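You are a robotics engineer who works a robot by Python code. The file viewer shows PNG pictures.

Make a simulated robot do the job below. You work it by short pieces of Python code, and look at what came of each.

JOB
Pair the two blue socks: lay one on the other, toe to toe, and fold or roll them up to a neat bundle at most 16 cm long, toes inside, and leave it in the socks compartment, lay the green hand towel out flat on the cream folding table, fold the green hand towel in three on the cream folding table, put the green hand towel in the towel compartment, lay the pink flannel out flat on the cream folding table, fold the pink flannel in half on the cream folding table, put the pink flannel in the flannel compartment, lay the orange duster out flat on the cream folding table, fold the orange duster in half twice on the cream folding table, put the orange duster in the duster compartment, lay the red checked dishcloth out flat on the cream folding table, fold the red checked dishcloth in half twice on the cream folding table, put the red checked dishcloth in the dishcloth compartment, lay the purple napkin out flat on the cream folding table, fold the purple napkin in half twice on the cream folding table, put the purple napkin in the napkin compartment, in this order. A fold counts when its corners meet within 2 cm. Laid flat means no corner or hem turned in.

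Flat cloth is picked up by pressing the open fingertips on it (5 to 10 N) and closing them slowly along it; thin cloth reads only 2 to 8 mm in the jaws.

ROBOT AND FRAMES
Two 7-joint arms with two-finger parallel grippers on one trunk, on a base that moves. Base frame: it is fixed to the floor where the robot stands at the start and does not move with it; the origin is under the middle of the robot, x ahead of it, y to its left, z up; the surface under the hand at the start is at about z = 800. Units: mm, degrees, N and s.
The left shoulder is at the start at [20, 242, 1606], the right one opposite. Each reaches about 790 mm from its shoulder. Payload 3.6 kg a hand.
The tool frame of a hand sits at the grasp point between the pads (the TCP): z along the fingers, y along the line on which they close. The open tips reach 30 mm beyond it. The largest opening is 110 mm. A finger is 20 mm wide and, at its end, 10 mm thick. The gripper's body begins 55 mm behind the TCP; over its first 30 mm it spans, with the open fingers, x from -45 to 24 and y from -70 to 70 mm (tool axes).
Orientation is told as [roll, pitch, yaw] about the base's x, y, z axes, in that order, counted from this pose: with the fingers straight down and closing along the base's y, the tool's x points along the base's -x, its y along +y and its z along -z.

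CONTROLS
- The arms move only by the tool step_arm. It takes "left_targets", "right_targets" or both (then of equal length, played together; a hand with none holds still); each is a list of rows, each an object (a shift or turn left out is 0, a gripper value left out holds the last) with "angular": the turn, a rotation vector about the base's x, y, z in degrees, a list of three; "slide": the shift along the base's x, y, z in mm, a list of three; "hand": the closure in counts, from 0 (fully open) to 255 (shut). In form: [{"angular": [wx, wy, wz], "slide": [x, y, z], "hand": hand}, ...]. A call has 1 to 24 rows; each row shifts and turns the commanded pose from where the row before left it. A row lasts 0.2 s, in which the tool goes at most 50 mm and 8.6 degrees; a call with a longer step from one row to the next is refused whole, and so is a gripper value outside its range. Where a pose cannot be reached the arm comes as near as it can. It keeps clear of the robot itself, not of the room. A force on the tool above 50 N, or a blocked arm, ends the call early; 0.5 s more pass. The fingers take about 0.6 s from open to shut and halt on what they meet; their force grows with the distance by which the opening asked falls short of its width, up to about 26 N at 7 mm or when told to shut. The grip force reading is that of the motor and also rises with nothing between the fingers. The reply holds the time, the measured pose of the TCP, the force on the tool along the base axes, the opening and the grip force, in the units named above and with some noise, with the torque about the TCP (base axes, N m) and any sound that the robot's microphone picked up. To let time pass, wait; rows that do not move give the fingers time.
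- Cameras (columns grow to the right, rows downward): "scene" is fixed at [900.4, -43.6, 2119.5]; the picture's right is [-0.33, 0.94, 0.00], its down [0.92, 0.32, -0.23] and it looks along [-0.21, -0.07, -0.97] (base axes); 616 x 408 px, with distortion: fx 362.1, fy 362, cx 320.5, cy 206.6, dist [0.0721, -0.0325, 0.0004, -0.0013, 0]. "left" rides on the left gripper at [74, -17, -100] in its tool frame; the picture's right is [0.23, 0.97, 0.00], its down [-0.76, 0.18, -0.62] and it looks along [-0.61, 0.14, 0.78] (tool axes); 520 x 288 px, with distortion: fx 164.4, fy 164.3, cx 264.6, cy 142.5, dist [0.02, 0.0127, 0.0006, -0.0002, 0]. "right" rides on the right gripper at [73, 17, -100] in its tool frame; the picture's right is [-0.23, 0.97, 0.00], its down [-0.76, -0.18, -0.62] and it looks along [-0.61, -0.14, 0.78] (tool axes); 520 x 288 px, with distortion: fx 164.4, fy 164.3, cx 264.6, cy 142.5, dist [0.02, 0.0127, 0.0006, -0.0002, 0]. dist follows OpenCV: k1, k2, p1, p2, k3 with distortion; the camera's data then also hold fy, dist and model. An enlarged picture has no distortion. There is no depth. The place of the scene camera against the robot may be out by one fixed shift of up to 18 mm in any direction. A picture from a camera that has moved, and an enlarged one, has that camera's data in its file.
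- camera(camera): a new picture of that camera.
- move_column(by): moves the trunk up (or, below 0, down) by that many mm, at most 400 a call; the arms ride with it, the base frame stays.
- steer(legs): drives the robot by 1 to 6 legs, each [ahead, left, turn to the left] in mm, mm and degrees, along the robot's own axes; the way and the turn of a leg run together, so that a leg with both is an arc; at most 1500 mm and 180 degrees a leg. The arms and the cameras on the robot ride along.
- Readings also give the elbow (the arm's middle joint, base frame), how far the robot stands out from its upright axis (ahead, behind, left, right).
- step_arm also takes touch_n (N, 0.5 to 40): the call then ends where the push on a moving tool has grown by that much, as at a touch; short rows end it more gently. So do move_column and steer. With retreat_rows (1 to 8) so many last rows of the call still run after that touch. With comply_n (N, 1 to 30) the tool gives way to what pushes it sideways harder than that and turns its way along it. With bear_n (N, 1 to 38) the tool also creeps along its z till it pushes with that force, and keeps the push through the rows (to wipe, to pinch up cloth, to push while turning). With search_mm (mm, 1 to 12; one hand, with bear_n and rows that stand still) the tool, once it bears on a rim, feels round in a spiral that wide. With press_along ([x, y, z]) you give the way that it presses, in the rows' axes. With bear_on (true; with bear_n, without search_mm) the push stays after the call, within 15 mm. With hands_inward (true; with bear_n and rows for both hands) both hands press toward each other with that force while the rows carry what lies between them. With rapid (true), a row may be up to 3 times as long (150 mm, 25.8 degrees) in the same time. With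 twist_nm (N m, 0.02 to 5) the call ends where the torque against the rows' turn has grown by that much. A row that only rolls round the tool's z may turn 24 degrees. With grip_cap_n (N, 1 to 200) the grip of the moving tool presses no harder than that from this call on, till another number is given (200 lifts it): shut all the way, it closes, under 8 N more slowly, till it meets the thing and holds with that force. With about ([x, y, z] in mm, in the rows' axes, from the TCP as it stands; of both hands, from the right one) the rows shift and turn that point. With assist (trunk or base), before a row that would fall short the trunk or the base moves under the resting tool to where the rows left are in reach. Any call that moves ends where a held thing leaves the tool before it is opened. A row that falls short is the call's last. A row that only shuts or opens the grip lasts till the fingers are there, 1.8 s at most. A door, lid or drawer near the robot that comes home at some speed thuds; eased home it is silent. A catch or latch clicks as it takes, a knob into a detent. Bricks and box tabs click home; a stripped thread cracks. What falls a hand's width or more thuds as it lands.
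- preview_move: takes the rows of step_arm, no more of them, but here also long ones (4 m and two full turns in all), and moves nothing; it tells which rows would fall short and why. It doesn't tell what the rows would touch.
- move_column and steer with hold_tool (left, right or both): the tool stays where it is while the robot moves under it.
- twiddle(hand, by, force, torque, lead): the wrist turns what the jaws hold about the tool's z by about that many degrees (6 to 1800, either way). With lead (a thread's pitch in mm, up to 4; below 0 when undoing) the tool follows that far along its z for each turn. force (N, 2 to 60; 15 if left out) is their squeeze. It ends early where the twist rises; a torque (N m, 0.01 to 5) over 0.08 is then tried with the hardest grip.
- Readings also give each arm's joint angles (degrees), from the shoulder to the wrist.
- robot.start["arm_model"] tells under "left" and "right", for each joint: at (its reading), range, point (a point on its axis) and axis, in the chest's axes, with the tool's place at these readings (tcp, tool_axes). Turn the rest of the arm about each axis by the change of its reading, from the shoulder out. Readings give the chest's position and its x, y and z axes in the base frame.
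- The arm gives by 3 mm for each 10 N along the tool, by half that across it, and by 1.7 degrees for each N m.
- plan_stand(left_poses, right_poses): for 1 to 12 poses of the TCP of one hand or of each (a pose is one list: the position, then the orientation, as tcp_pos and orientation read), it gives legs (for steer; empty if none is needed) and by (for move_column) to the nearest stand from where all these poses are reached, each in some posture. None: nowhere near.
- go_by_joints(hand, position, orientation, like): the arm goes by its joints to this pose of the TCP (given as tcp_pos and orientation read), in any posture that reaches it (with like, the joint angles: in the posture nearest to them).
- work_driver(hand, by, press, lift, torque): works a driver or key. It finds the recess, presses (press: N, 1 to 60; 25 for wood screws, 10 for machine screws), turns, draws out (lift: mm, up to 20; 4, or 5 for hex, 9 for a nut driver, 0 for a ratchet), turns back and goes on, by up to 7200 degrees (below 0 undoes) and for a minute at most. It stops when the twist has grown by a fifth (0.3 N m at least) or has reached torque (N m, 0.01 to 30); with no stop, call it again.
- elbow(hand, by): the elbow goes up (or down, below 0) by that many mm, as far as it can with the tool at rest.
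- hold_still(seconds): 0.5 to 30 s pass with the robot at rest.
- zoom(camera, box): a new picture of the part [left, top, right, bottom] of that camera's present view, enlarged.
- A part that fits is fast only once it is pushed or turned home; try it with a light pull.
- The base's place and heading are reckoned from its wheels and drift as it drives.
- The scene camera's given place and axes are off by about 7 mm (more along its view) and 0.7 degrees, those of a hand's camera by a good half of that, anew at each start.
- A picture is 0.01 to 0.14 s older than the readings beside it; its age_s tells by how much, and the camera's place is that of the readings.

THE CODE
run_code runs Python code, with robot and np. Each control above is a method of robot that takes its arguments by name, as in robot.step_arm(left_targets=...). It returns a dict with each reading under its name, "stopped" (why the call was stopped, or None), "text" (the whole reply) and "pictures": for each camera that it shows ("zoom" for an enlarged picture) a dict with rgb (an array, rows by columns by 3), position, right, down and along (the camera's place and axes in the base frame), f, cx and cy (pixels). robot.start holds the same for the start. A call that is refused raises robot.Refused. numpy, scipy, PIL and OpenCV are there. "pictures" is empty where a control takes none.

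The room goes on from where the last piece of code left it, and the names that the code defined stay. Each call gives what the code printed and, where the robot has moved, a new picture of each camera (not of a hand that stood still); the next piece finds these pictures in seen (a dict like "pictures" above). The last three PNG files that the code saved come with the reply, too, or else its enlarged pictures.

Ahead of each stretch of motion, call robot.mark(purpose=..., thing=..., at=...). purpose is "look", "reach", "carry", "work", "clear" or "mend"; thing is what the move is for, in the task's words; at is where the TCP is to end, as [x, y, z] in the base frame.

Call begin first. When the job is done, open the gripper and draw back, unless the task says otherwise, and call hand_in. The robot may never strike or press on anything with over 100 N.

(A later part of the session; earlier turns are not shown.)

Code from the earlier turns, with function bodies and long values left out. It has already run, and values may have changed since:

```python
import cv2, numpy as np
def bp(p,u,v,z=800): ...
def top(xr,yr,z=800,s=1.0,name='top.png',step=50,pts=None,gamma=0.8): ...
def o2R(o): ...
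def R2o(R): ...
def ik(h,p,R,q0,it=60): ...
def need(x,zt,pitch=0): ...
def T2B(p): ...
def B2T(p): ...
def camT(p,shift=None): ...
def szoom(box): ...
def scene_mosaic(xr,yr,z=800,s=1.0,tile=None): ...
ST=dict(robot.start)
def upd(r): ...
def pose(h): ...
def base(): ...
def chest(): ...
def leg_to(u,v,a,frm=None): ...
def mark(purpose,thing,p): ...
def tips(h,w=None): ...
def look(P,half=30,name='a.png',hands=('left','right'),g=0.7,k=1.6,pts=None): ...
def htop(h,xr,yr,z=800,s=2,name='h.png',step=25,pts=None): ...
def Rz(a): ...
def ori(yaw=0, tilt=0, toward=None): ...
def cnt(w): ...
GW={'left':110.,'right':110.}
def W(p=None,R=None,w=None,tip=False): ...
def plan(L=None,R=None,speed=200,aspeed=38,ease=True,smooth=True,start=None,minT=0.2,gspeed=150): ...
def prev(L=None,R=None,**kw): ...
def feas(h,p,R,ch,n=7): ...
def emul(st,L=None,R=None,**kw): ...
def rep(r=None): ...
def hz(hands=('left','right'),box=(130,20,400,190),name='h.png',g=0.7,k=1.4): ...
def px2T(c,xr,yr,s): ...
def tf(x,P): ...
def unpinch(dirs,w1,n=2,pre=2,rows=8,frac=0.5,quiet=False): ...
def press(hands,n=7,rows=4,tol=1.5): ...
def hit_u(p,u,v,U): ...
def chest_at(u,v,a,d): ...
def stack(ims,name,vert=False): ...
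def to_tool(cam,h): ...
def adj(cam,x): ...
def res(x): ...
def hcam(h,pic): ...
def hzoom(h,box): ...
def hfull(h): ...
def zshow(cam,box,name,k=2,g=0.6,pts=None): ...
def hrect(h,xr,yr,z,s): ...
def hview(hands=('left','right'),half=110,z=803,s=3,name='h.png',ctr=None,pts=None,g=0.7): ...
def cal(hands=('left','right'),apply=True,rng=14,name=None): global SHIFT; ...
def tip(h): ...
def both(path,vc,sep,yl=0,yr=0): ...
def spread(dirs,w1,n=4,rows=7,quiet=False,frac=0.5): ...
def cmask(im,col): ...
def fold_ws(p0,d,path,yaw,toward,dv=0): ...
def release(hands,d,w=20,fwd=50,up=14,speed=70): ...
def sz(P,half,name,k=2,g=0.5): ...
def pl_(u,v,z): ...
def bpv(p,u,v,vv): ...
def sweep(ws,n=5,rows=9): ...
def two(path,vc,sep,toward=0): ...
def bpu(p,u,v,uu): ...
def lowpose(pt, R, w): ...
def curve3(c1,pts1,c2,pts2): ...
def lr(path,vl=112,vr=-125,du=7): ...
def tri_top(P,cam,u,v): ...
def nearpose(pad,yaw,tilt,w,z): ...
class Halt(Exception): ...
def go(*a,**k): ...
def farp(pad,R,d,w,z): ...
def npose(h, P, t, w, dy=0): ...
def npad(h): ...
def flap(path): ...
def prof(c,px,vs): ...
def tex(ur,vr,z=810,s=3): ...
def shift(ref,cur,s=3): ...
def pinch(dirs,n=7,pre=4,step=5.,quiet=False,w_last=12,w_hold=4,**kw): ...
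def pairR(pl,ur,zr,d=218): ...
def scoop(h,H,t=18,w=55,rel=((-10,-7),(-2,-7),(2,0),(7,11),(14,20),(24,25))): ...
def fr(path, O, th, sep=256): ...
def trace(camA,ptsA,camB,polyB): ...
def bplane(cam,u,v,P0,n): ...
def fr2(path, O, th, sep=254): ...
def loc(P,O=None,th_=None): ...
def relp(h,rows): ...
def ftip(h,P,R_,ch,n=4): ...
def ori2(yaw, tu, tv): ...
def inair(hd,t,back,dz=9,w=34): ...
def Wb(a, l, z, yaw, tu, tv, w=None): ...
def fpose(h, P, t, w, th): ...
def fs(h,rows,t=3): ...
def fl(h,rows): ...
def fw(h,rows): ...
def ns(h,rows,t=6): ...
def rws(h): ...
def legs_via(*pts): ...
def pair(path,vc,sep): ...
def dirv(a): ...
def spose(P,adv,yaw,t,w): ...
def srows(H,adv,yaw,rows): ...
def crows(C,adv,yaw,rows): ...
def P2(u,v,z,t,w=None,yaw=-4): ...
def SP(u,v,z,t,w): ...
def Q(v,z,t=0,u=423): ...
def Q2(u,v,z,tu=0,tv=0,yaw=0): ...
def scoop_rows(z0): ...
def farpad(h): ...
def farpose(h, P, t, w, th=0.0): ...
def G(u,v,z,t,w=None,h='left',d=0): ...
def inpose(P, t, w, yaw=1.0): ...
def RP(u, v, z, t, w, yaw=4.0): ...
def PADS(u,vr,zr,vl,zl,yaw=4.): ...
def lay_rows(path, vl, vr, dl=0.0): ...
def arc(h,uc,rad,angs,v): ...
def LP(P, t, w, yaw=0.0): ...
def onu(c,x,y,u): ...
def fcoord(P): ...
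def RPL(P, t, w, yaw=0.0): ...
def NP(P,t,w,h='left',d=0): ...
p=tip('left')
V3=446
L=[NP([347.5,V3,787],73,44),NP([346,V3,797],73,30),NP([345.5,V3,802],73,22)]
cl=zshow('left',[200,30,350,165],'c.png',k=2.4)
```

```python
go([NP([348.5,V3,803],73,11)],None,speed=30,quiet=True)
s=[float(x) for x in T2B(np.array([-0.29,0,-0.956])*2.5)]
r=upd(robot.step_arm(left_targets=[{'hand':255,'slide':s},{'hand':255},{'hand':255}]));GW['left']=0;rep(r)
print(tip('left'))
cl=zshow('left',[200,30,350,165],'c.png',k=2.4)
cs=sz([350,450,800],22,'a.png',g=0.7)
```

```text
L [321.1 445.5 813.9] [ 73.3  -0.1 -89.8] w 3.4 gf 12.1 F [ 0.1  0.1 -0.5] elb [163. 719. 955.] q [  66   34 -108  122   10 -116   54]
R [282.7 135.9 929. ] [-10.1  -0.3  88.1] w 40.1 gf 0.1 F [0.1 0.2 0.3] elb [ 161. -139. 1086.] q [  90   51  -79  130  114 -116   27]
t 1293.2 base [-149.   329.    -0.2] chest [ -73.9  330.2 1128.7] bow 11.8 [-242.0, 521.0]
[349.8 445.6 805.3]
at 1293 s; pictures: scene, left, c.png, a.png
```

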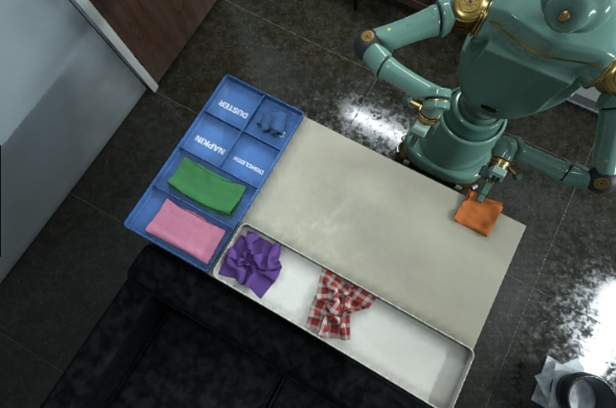

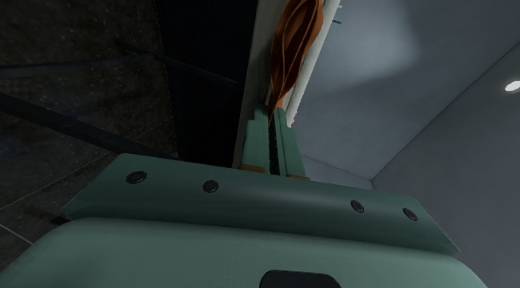

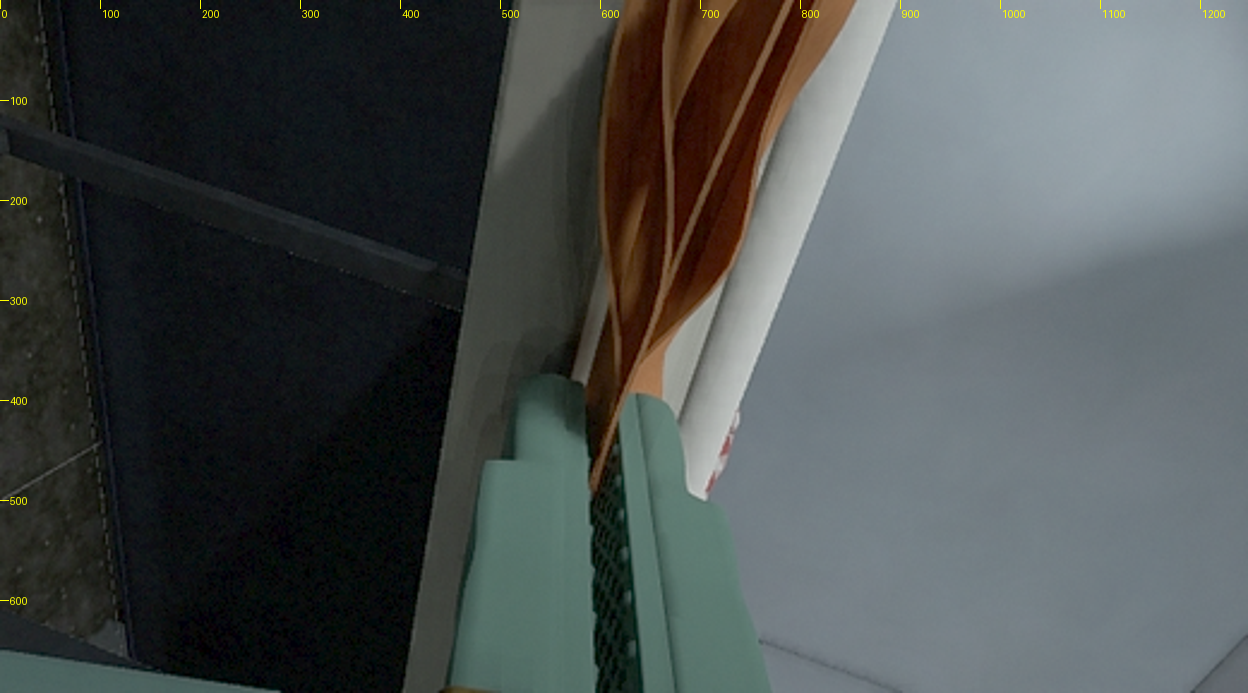

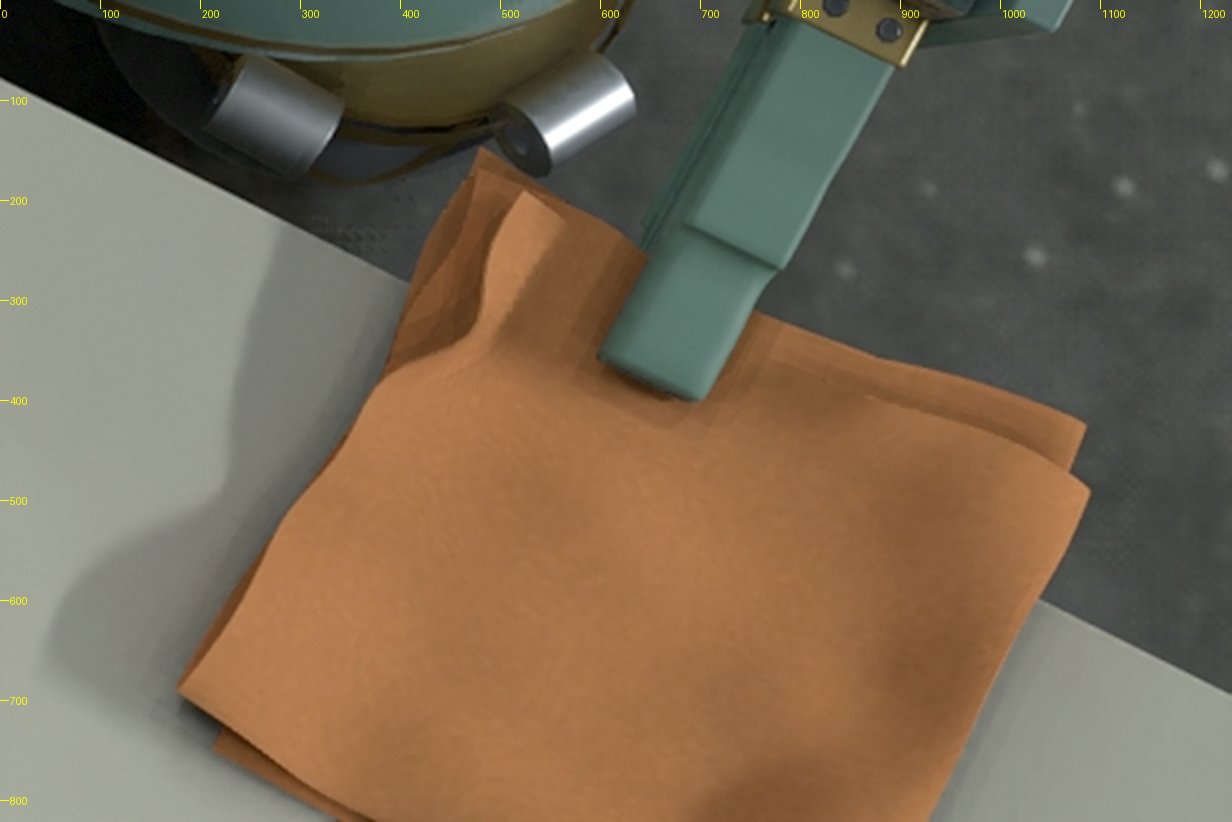

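```python
L=[G(362,V3,830,62),G(392,V3,878,42),G(420,V3,925,24),G(430,V3,995,12)]
print(prev(L,None)[1][:200])
mark('carry','orange duster',L[-1][0])
try: go(L,None,speed=110)
except Halt as ex: print('halt',ex)
cl=zshow('left',[150,0,410,165],'c.png',k=2.2)
cs=sz([430,460,940],30,'a.png',g=0.7)
```

```text
every row is in reach
L [ 424.4  443.8 1023.8] [ 12.4   0.1 -90.1] w 3.2 gf 11.2 F [1.  0.3 0.2] elb [ 235.  686. 1148.] q [ 106   27  -80   90  123 -119   13]
R [282.9 135.8 928.8] [-10.1  -0.3  88.2] w 40.1 gf 0.0 F [-0.5  0.5 -0.2] elb [ 157. -137. 1085.] q [  90   51  -79  130  114 -115   27]
t 1296.1 base [-149.   329.    -0.2] chest [ -73.9  330.1 1129.3] bow 11.8 [-242.0, 521.0]
at 1297 s; pictures: scene, left, c.png, a.png
```

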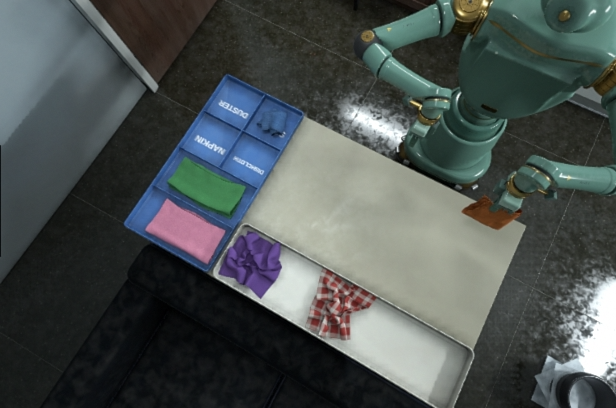

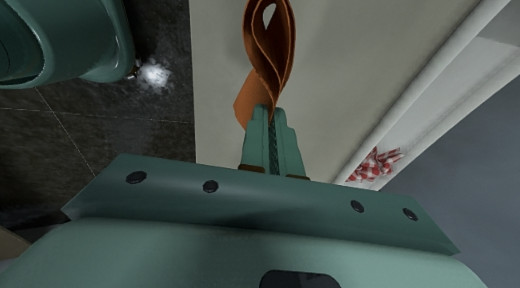

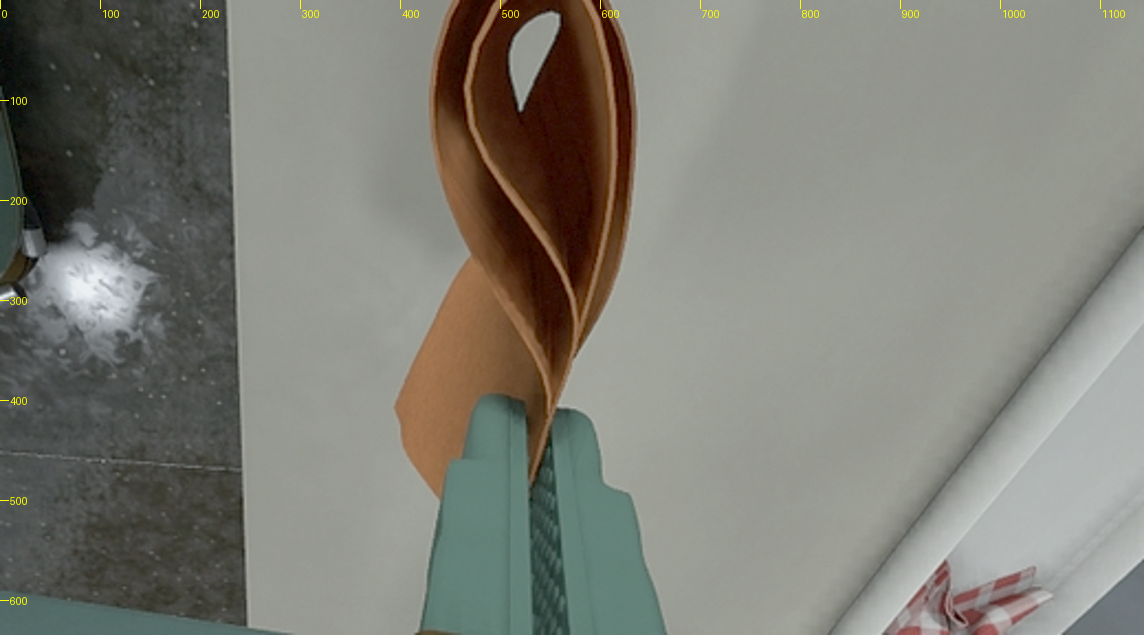

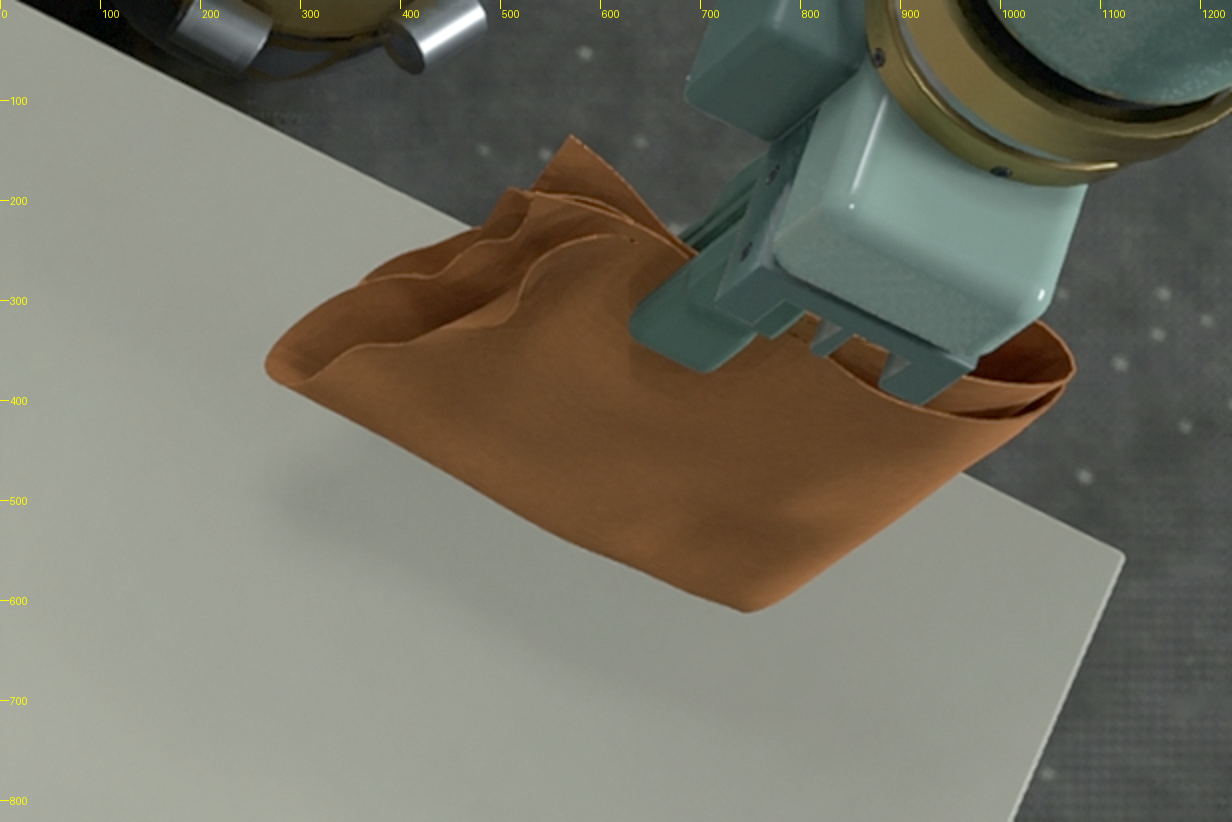

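```python
mark('carry','orange duster',[424,-573,1024])
r=upd(robot.steer(legs=[leg_to(-150,-688,0,frm=base())]));rep(r)
top((300,720),(-700,-260),815,2.0,'a.png')
cl=zshow('left',[100,0,460,200],'c.png',k=2.2)
```

```text
L [ 420.9 -572.1 1023.4] [ 12.4   0.  -89.4] w 3.2 gf 11.8 F [ 0.9 -0.6 -0.2] elb [ 229. -332. 1152.] q [ 106   27  -80   91  123 -119   13]
R [ 283.3 -880.2  928.5] [-10.1  -0.3  88.8] w 40.1 gf 0.0 F [-0.2  0.5 -0.2] elb [  162. -1157.  1087.] q [  90   51  -79  130  114 -115   27]
t 1302.9 base [-150.1 -693.8    0.3] chest [ -74.9 -690.4 1128.8] bow 11.8 [-242.0, 521.0]
at 1303 s; pictures: scene, right, left, a.png, c.png
```

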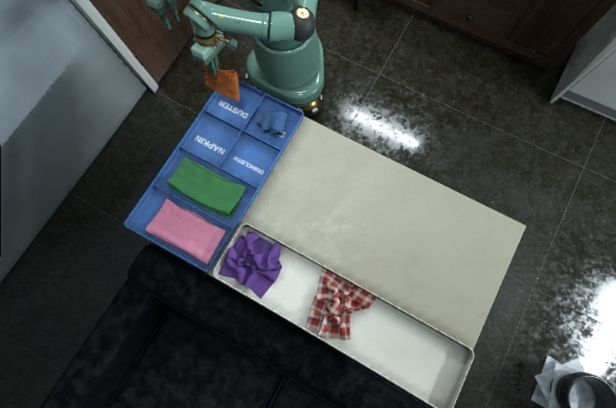

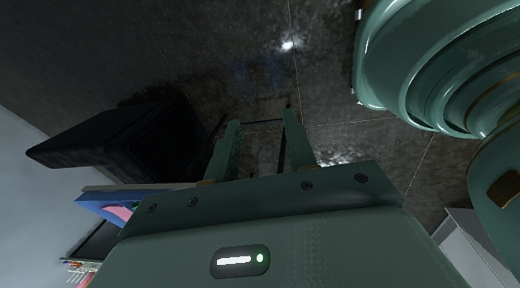

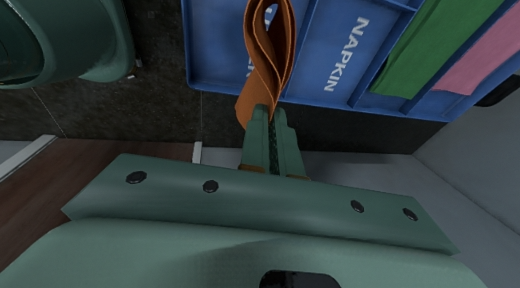

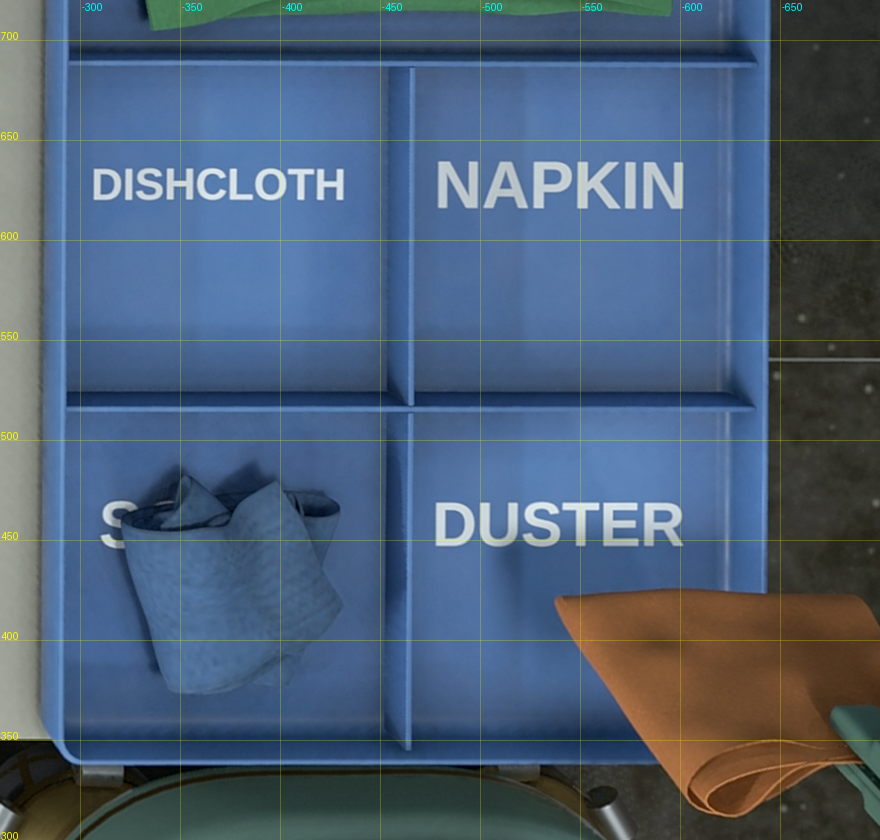

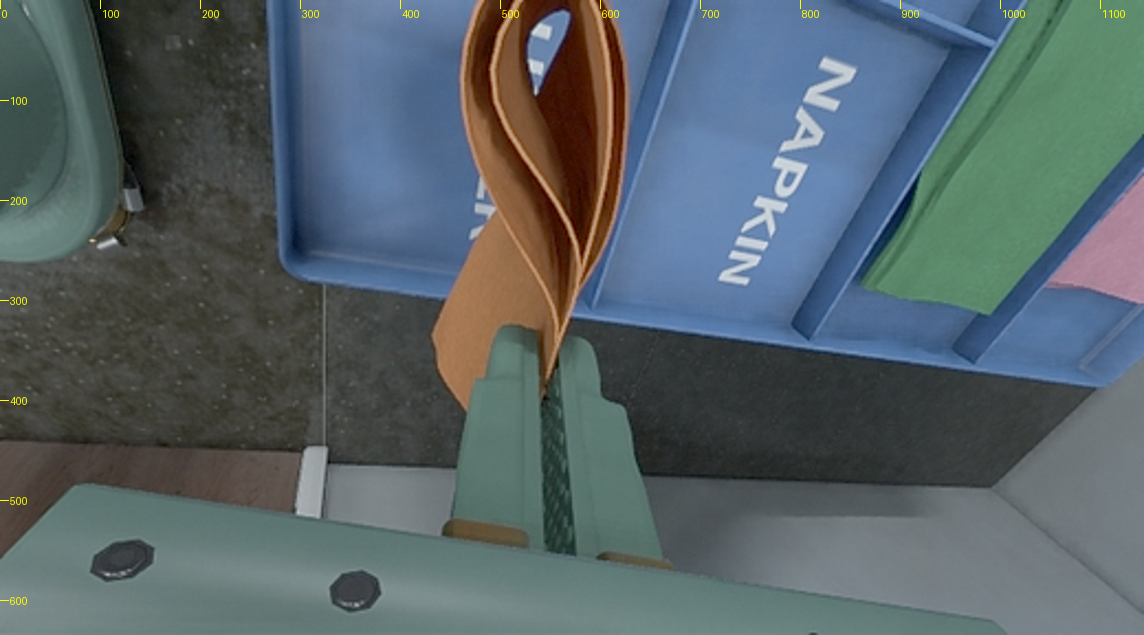

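```python
print('near wall',[bp(cl,*p,830).round(1) for p in ((268,10),(277,240))],'near floor',[bp(cl,*p,805).round(1) for p in ((300,60),(303,240))])
print('right wall',[bp(cl,*p,830).round(1) for p in ((330,282),(640,325),(900,358))],'right floor',[bp(cl,*p,805).round(1) for p in ((340,257),(700,303))])
print('far divider',[bp(cl,*p,830).round(1) for p in ((685,5),(595,303))],'mid divider',[bp(cl,*p,830).round(1) for p in ((880,2),(990,43))])
print('BR',tri_top([424,-693,815],cl,432,338))
cs=sz([430,-580,930],26,'a.png',g=0.7)
cl2=zshow('left',[200,0,340,140],'c.png',k=2.2)
```

```text
near wall [array([ 341.7, -519.3,  830. ]), array([ 340.7, -608.9,  830. ])] near floor [array([ 350.4, -535.6,  805. ]), array([ 350. , -616.1,  805. ])]
right wall [array([ 365.2, -626.8,  830. ]), array([ 550.3, -627.4,  830. ]), array([ 775.8, -625.8,  830. ])] right floor [array([ 369. , -622.4,  805. ]), array([ 603.2, -616.7,  805. ])]
far divider [array([ 511. , -476.6,  830. ]), array([ 515.4, -617.4,  830. ])] mid divider [array([ 606.4, -452.3,  830. ]), array([ 681. , -450.7,  830. ])]
BR (array([ 426.1, -674.8,  818.3]), 14.0)
at 1303 s; pictures: a.png, c.png
```

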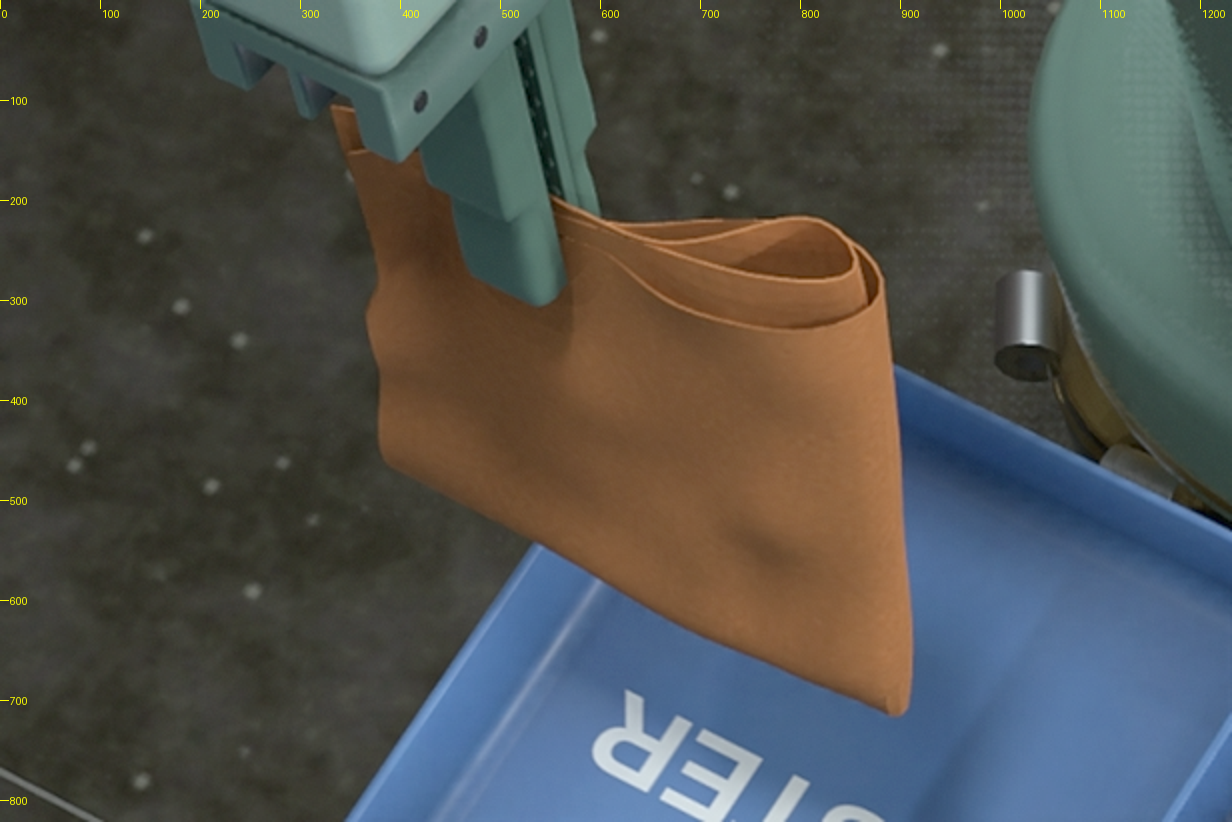

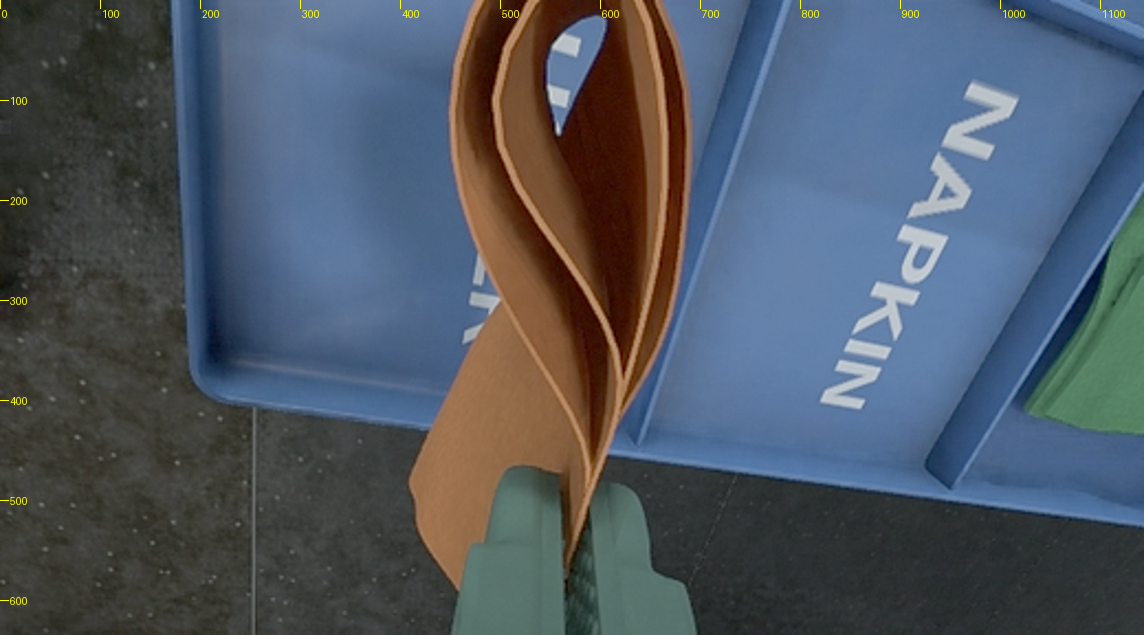

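```python
off=np.array([-6,7.5,0])
print('tip',tip('left'))
for nm,px,us in (('TL',(885,290),(420,430)),('BL',(900,712),(430,445,460)),('BR',(385,460),(430,445,460)),('TR',(335,108),(420,430)),('fingertip',(540,303),(441,))):
    print(nm,[(onu(cs,*px,u)+off).round(0) for u in us])
print('base BR',[bp(cl2,410,485,z).round(0) for z in (890,905,920)],'BL tube',[bp(cl2,600,20,z).round(0) for z in (870,880,890)])
```

```text
tip [ 427.3 -572.1  994.1]
TL [array([ 414., -478., 1035.]), array([ 424., -466., 1057.])]
BL [array([ 424., -518.,  841.]), array([ 439., -499.,  881.]), array([ 454., -479.,  921.])]
BR [array([ 424., -668.,  836.]), array([ 439., -644.,  877.]), array([ 454., -620.,  917.])]
TR [array([ 414., -631.,  992.]), array([ 424., -616., 1015.])]
fingertip [array([ 435., -563.,  996.])]
base BR [array([ 414., -621.,  890.]), array([ 412., -613.,  905.]), array([ 409., -605.,  920.])] BL tube [array([ 448., -494.,  870.]), array([ 445., -494.,  880.]), array([ 442., -494.,  890.])]
at 1303 s; pictures: none, as the robot has not moved
```

```python
def G2(u,v,z,tu,tv,w=None,h='left'): return W([u,v,z],ori2(-90 if h=='left' else 90,tu,tv),w,tip=True)
L=[G2(500,-560,982,12,4),G2(546,-555,950,12,6),G2(546,-555,920,14,6),G2(510,-555,914,22,5),G2(470,-556,896,34,3)]
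print(prev(L+[G2(412,-558,842,48,0),G2(388,-558,826,48,0)],None)[1][:200])
mark('carry','orange duster',L[-1][0])
try: go(L,None,speed=90)
except Halt as ex: print('halt',ex)
cs=sz([480,-550,850],28,'a.png',g=0.7)
cl=zshow('left',[150,0,410,165],'c.png',k=2.2)
```

```text
every row is in reach
L [ 453.5 -554.8  921.9] [ 33.9   2.5 -89.2] w 3.2 gf 12.0 F [-0.2 -0.7 -0.1] elb [ 215. -304. 1072.] q [  89   32  -82  102   78 -100   10]
R [ 283.2 -880.2  928.5] [-10.1  -0.3  88.8] w 40.1 gf 0.0 F [0.6 0.3 0.1] elb [  162. -1157.  1087.] q [  90   51  -79  130  114 -115   27]
t 1306.4 base [-150.1 -693.6    0.3] chest [ -75.  -690.3 1128.8] bow 11.8 [-242.0, 521.0]
at 1307 s; pictures: scene, left, a.png, c.png
```

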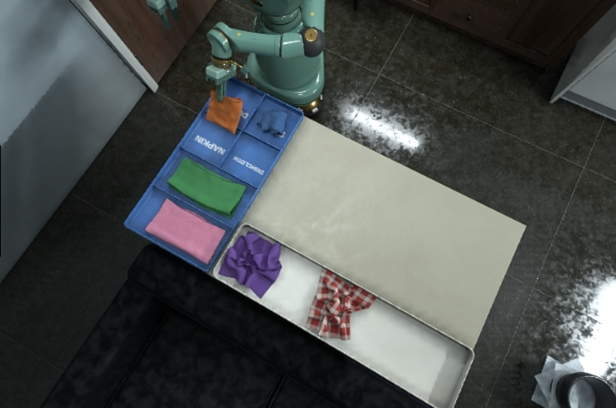

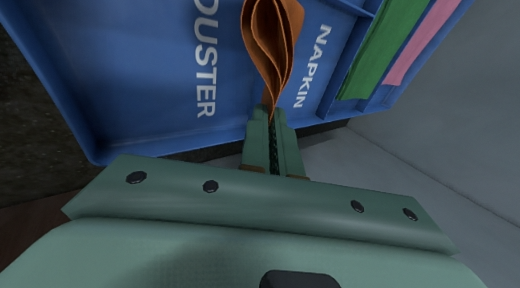

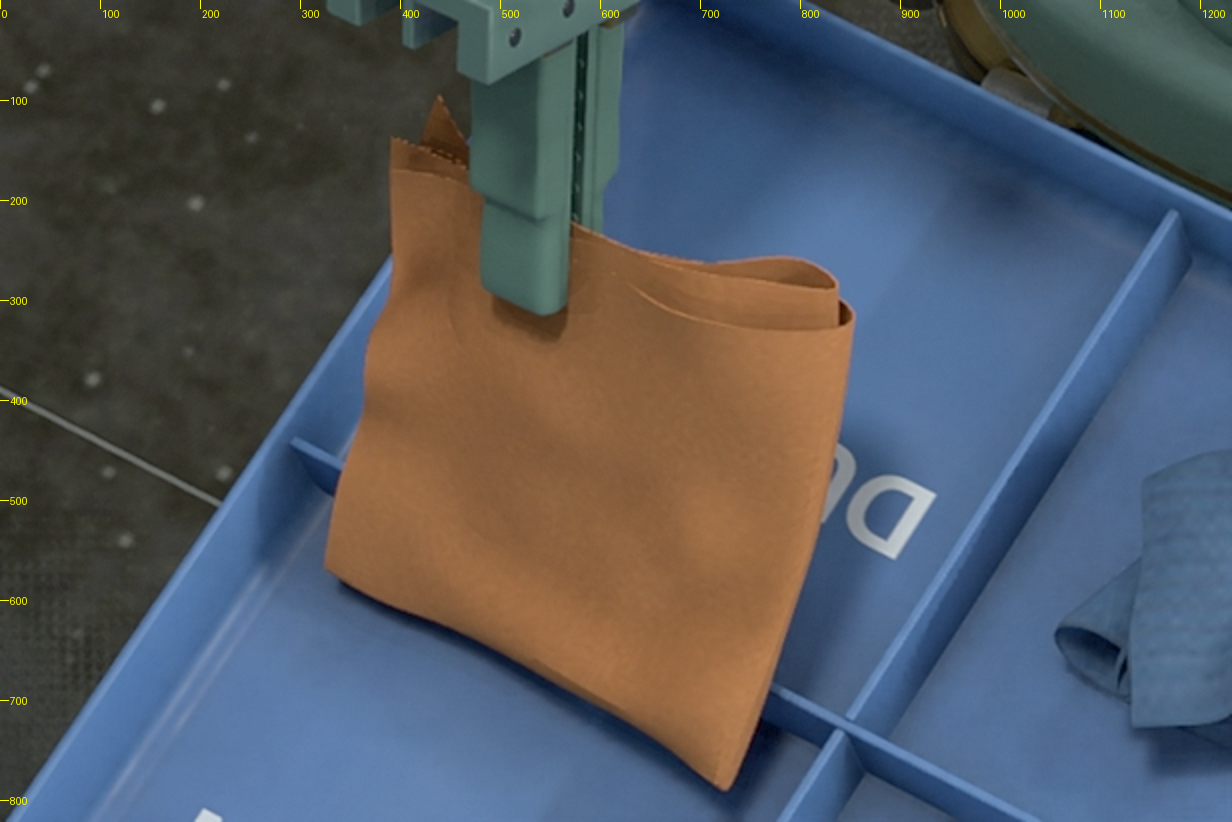

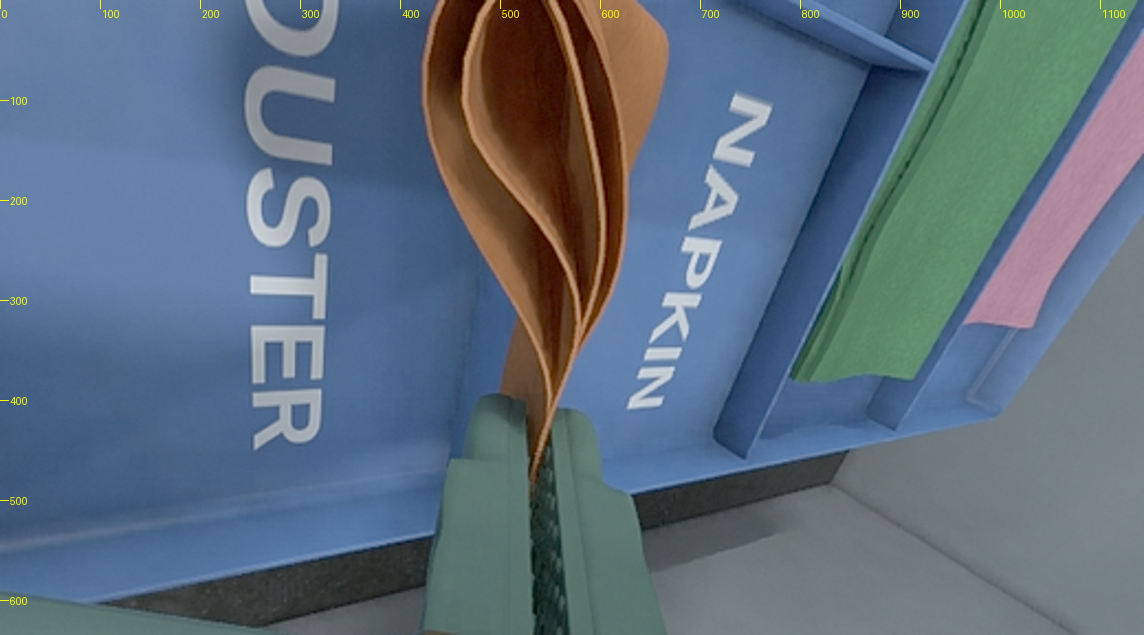

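```python
L=[G2(436,-557,868,42,1),G2(410,-557,843,47,0),G2(396,-557,830,48,0)]
mark('carry','orange duster',L[-1][0])
try: go(L,None,speed=60)
except Halt as ex: print('halt',ex)
cs=sz([430,-550,830],26,'a.png',g=0.7)
cl=zshow('left',[150,0,410,165],'c.png',k=2.2)
top((320,540),(-660,-440),812,3.5,'b.png');
```

```text
L [ 374.3 -557.4  849.4] [ 47.8   0.1 -90.1] w 3.4 gf 11.5 F [ 0.2 -0.4  0.7] elb [ 172. -277. 1009.] q [  75   38  -91  122   46 -100   29]
R [ 283.2 -880.3  928.4] [-10.1  -0.3  88.8] w 40.1 gf 0.1 F [ 1.1 -0.1 -0.5] elb [  162. -1157.  1087.] q [  90   51  -79  130  114 -115   27]
t 1309.1 base [-150.1 -693.6    0.3] chest [ -75.1 -690.6 1129.3] bow 11.8 [-242.0, 521.0]
at 1309 s; pictures: scene, left, a.png, c.png, b.png
```

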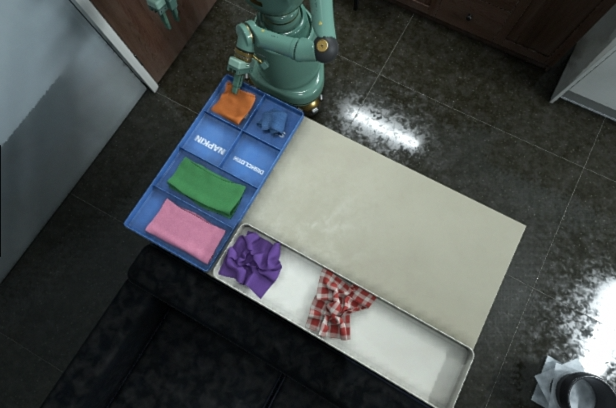

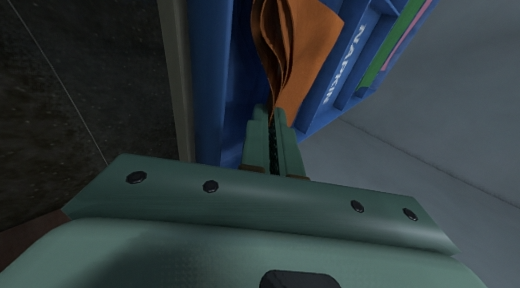

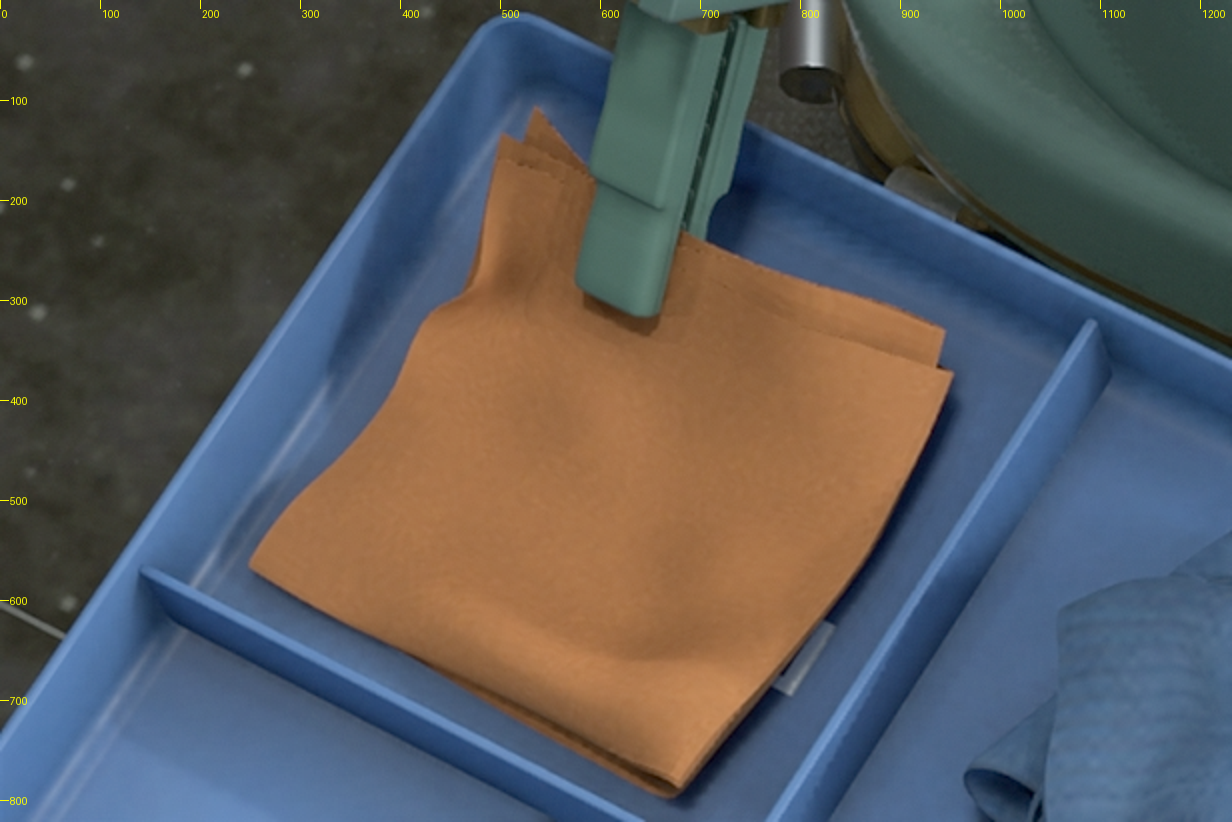

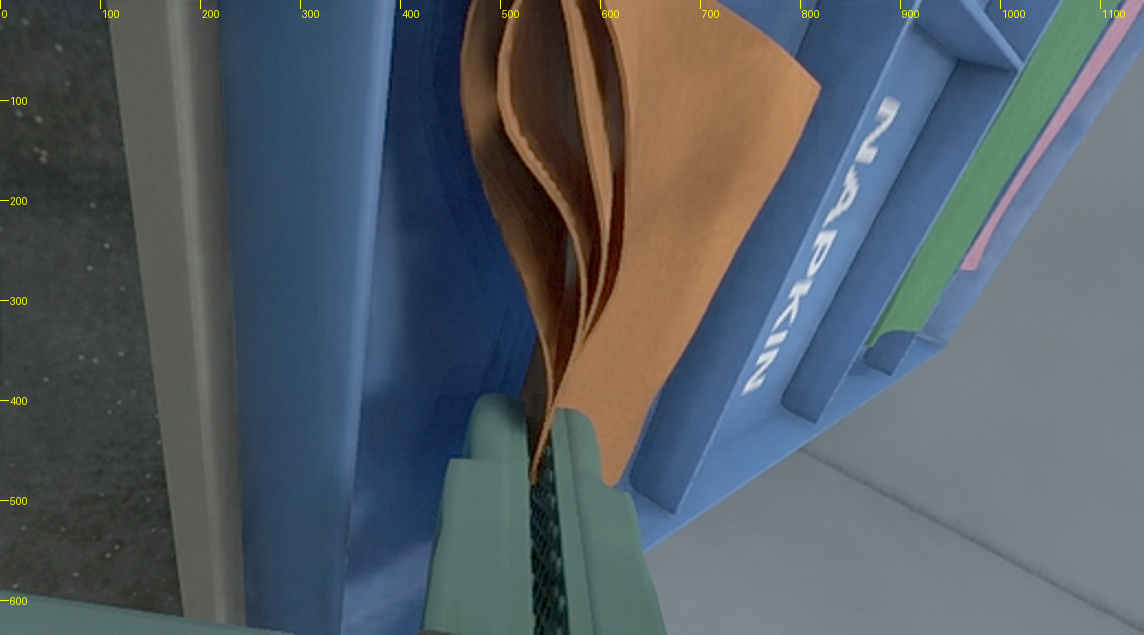

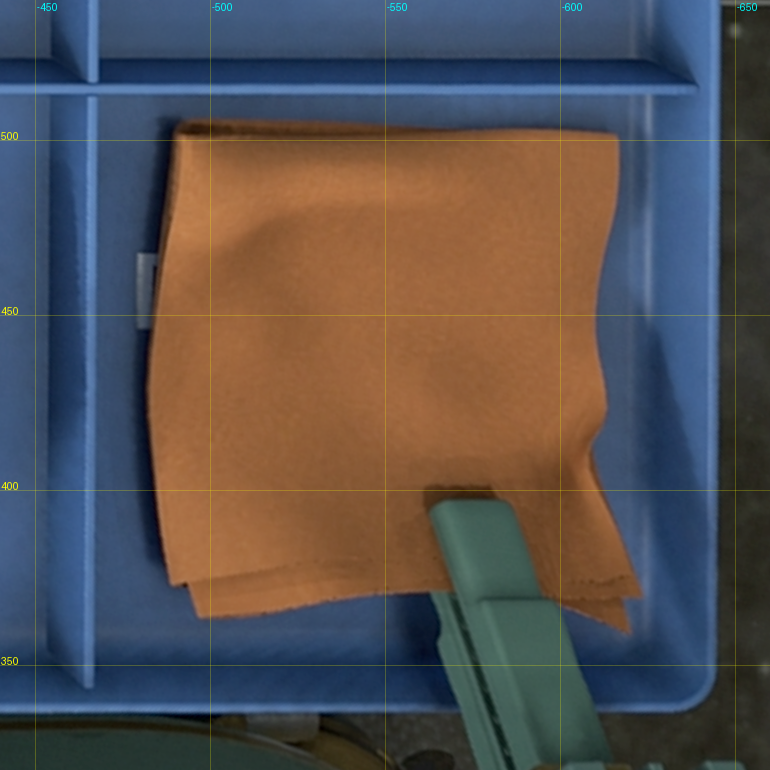

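```python
L=[G2(393,-557,819,45,0)]+[NP([u,-557,z],t,w) for u,z,t,w in ((391,816.5,43,14),(382,817.5,38,18),(373,823,33,20),(367,850,28,24),(340,900,15,40))]
print(prev(L,None)[1][:200])
mark('clear','orange duster',L[-1][0])
try: go(L,None,speed=50)
except Halt as ex: print('halt',ex)
cs=sz([430,-550,830],26,'a.png',g=0.7)
cl=zshow('left',[230,30,430,175],'c.png',k=2.4)
top((320,540),(-660,-440),812,3.5,'b.png');
```

```text
every row is in reach
L [ 349.4 -558.5  934.4] [ 15.   -0.1 -89.8] w 39.7 gf 0.0 F [ 0.1 -0.6  0. ] elb [ 205. -284. 1097.] q [  95   36  -83  114  107 -111   22]
R [ 283.2 -880.3  928.4] [-10.1  -0.3  88.8] w 40.1 gf 0.2 F [ 0.4 -0.3 -0.7] elb [  162. -1157.  1087.] q [  90   51  -79  130  114 -115   27]
t 1312.5 base [-150.1 -693.5    0.3] chest [ -75.1 -690.6 1129.3] bow 11.8 [-242.0, 521.0]
at 1313 s; pictures: scene, left, a.png, c.png, b.png
```

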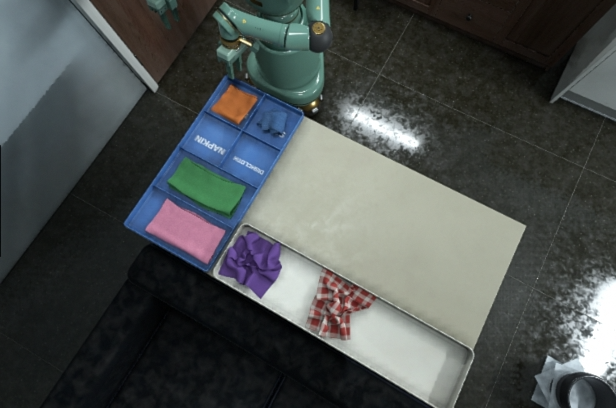

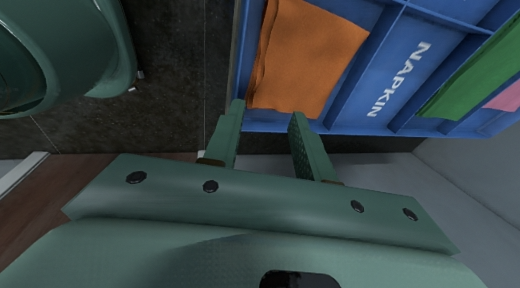

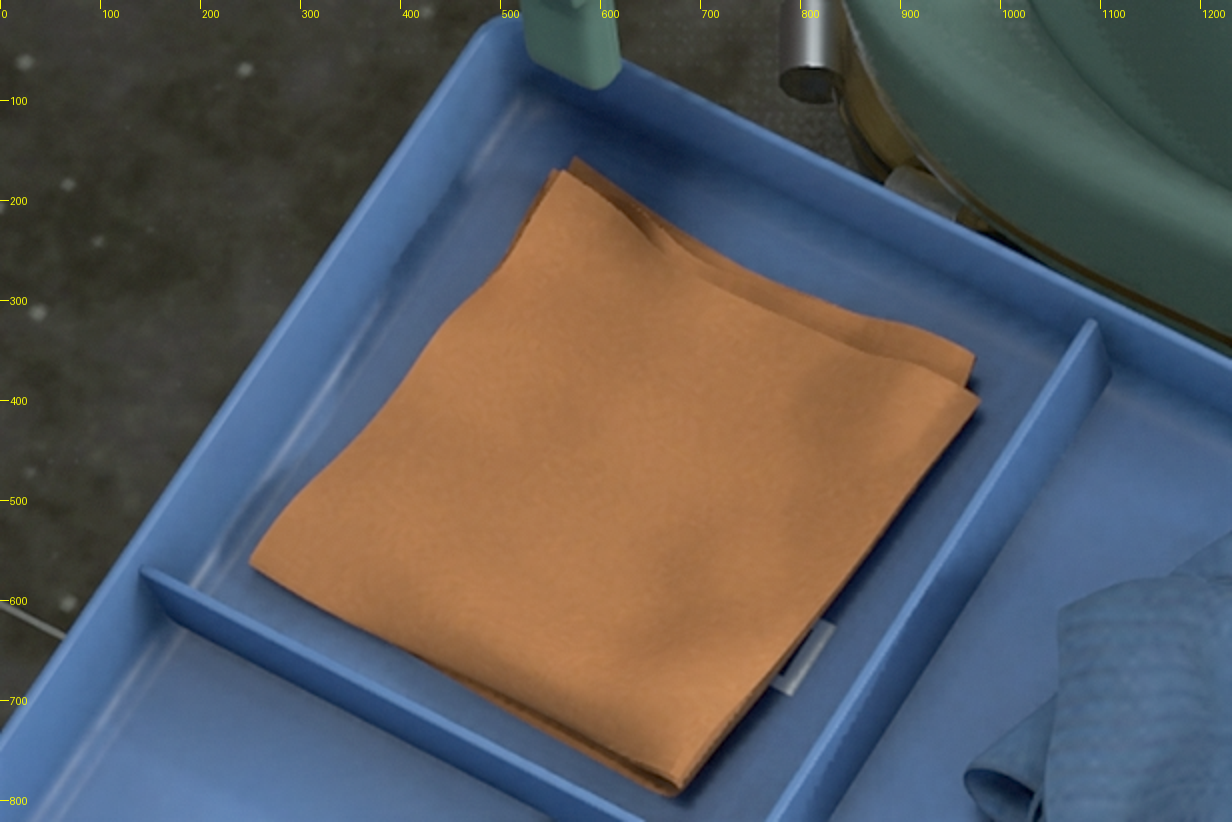

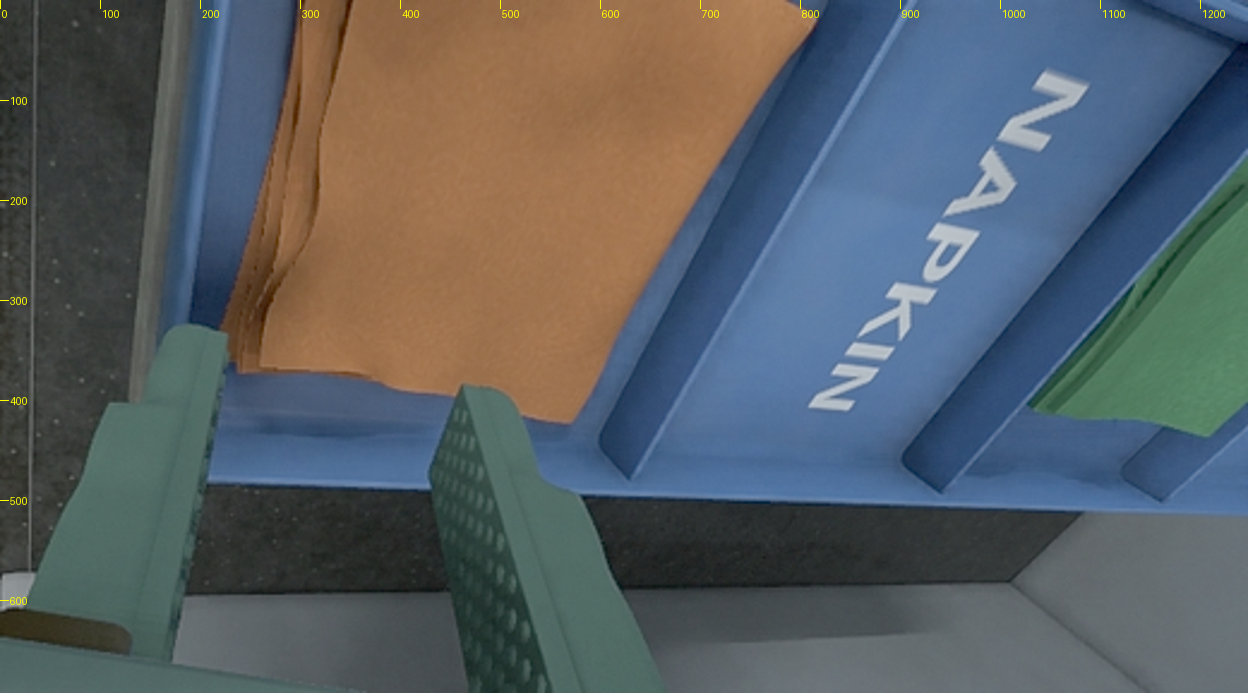

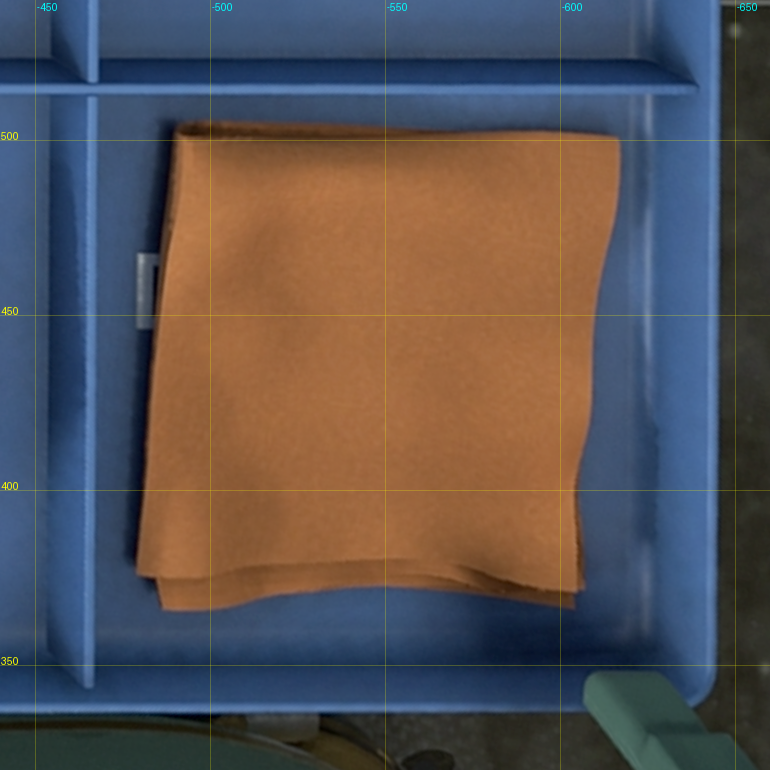

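```python
cl=zshow('left',[235,85,290,125],'c.png',k=2.4)
top((780,1160),(0,340),812,3.0,'a.png')
cs=sz([900,170,815],36,'b.png',g=0.7)
```

```text
at 1313 s; pictures: c.png, a.png, b.png
```

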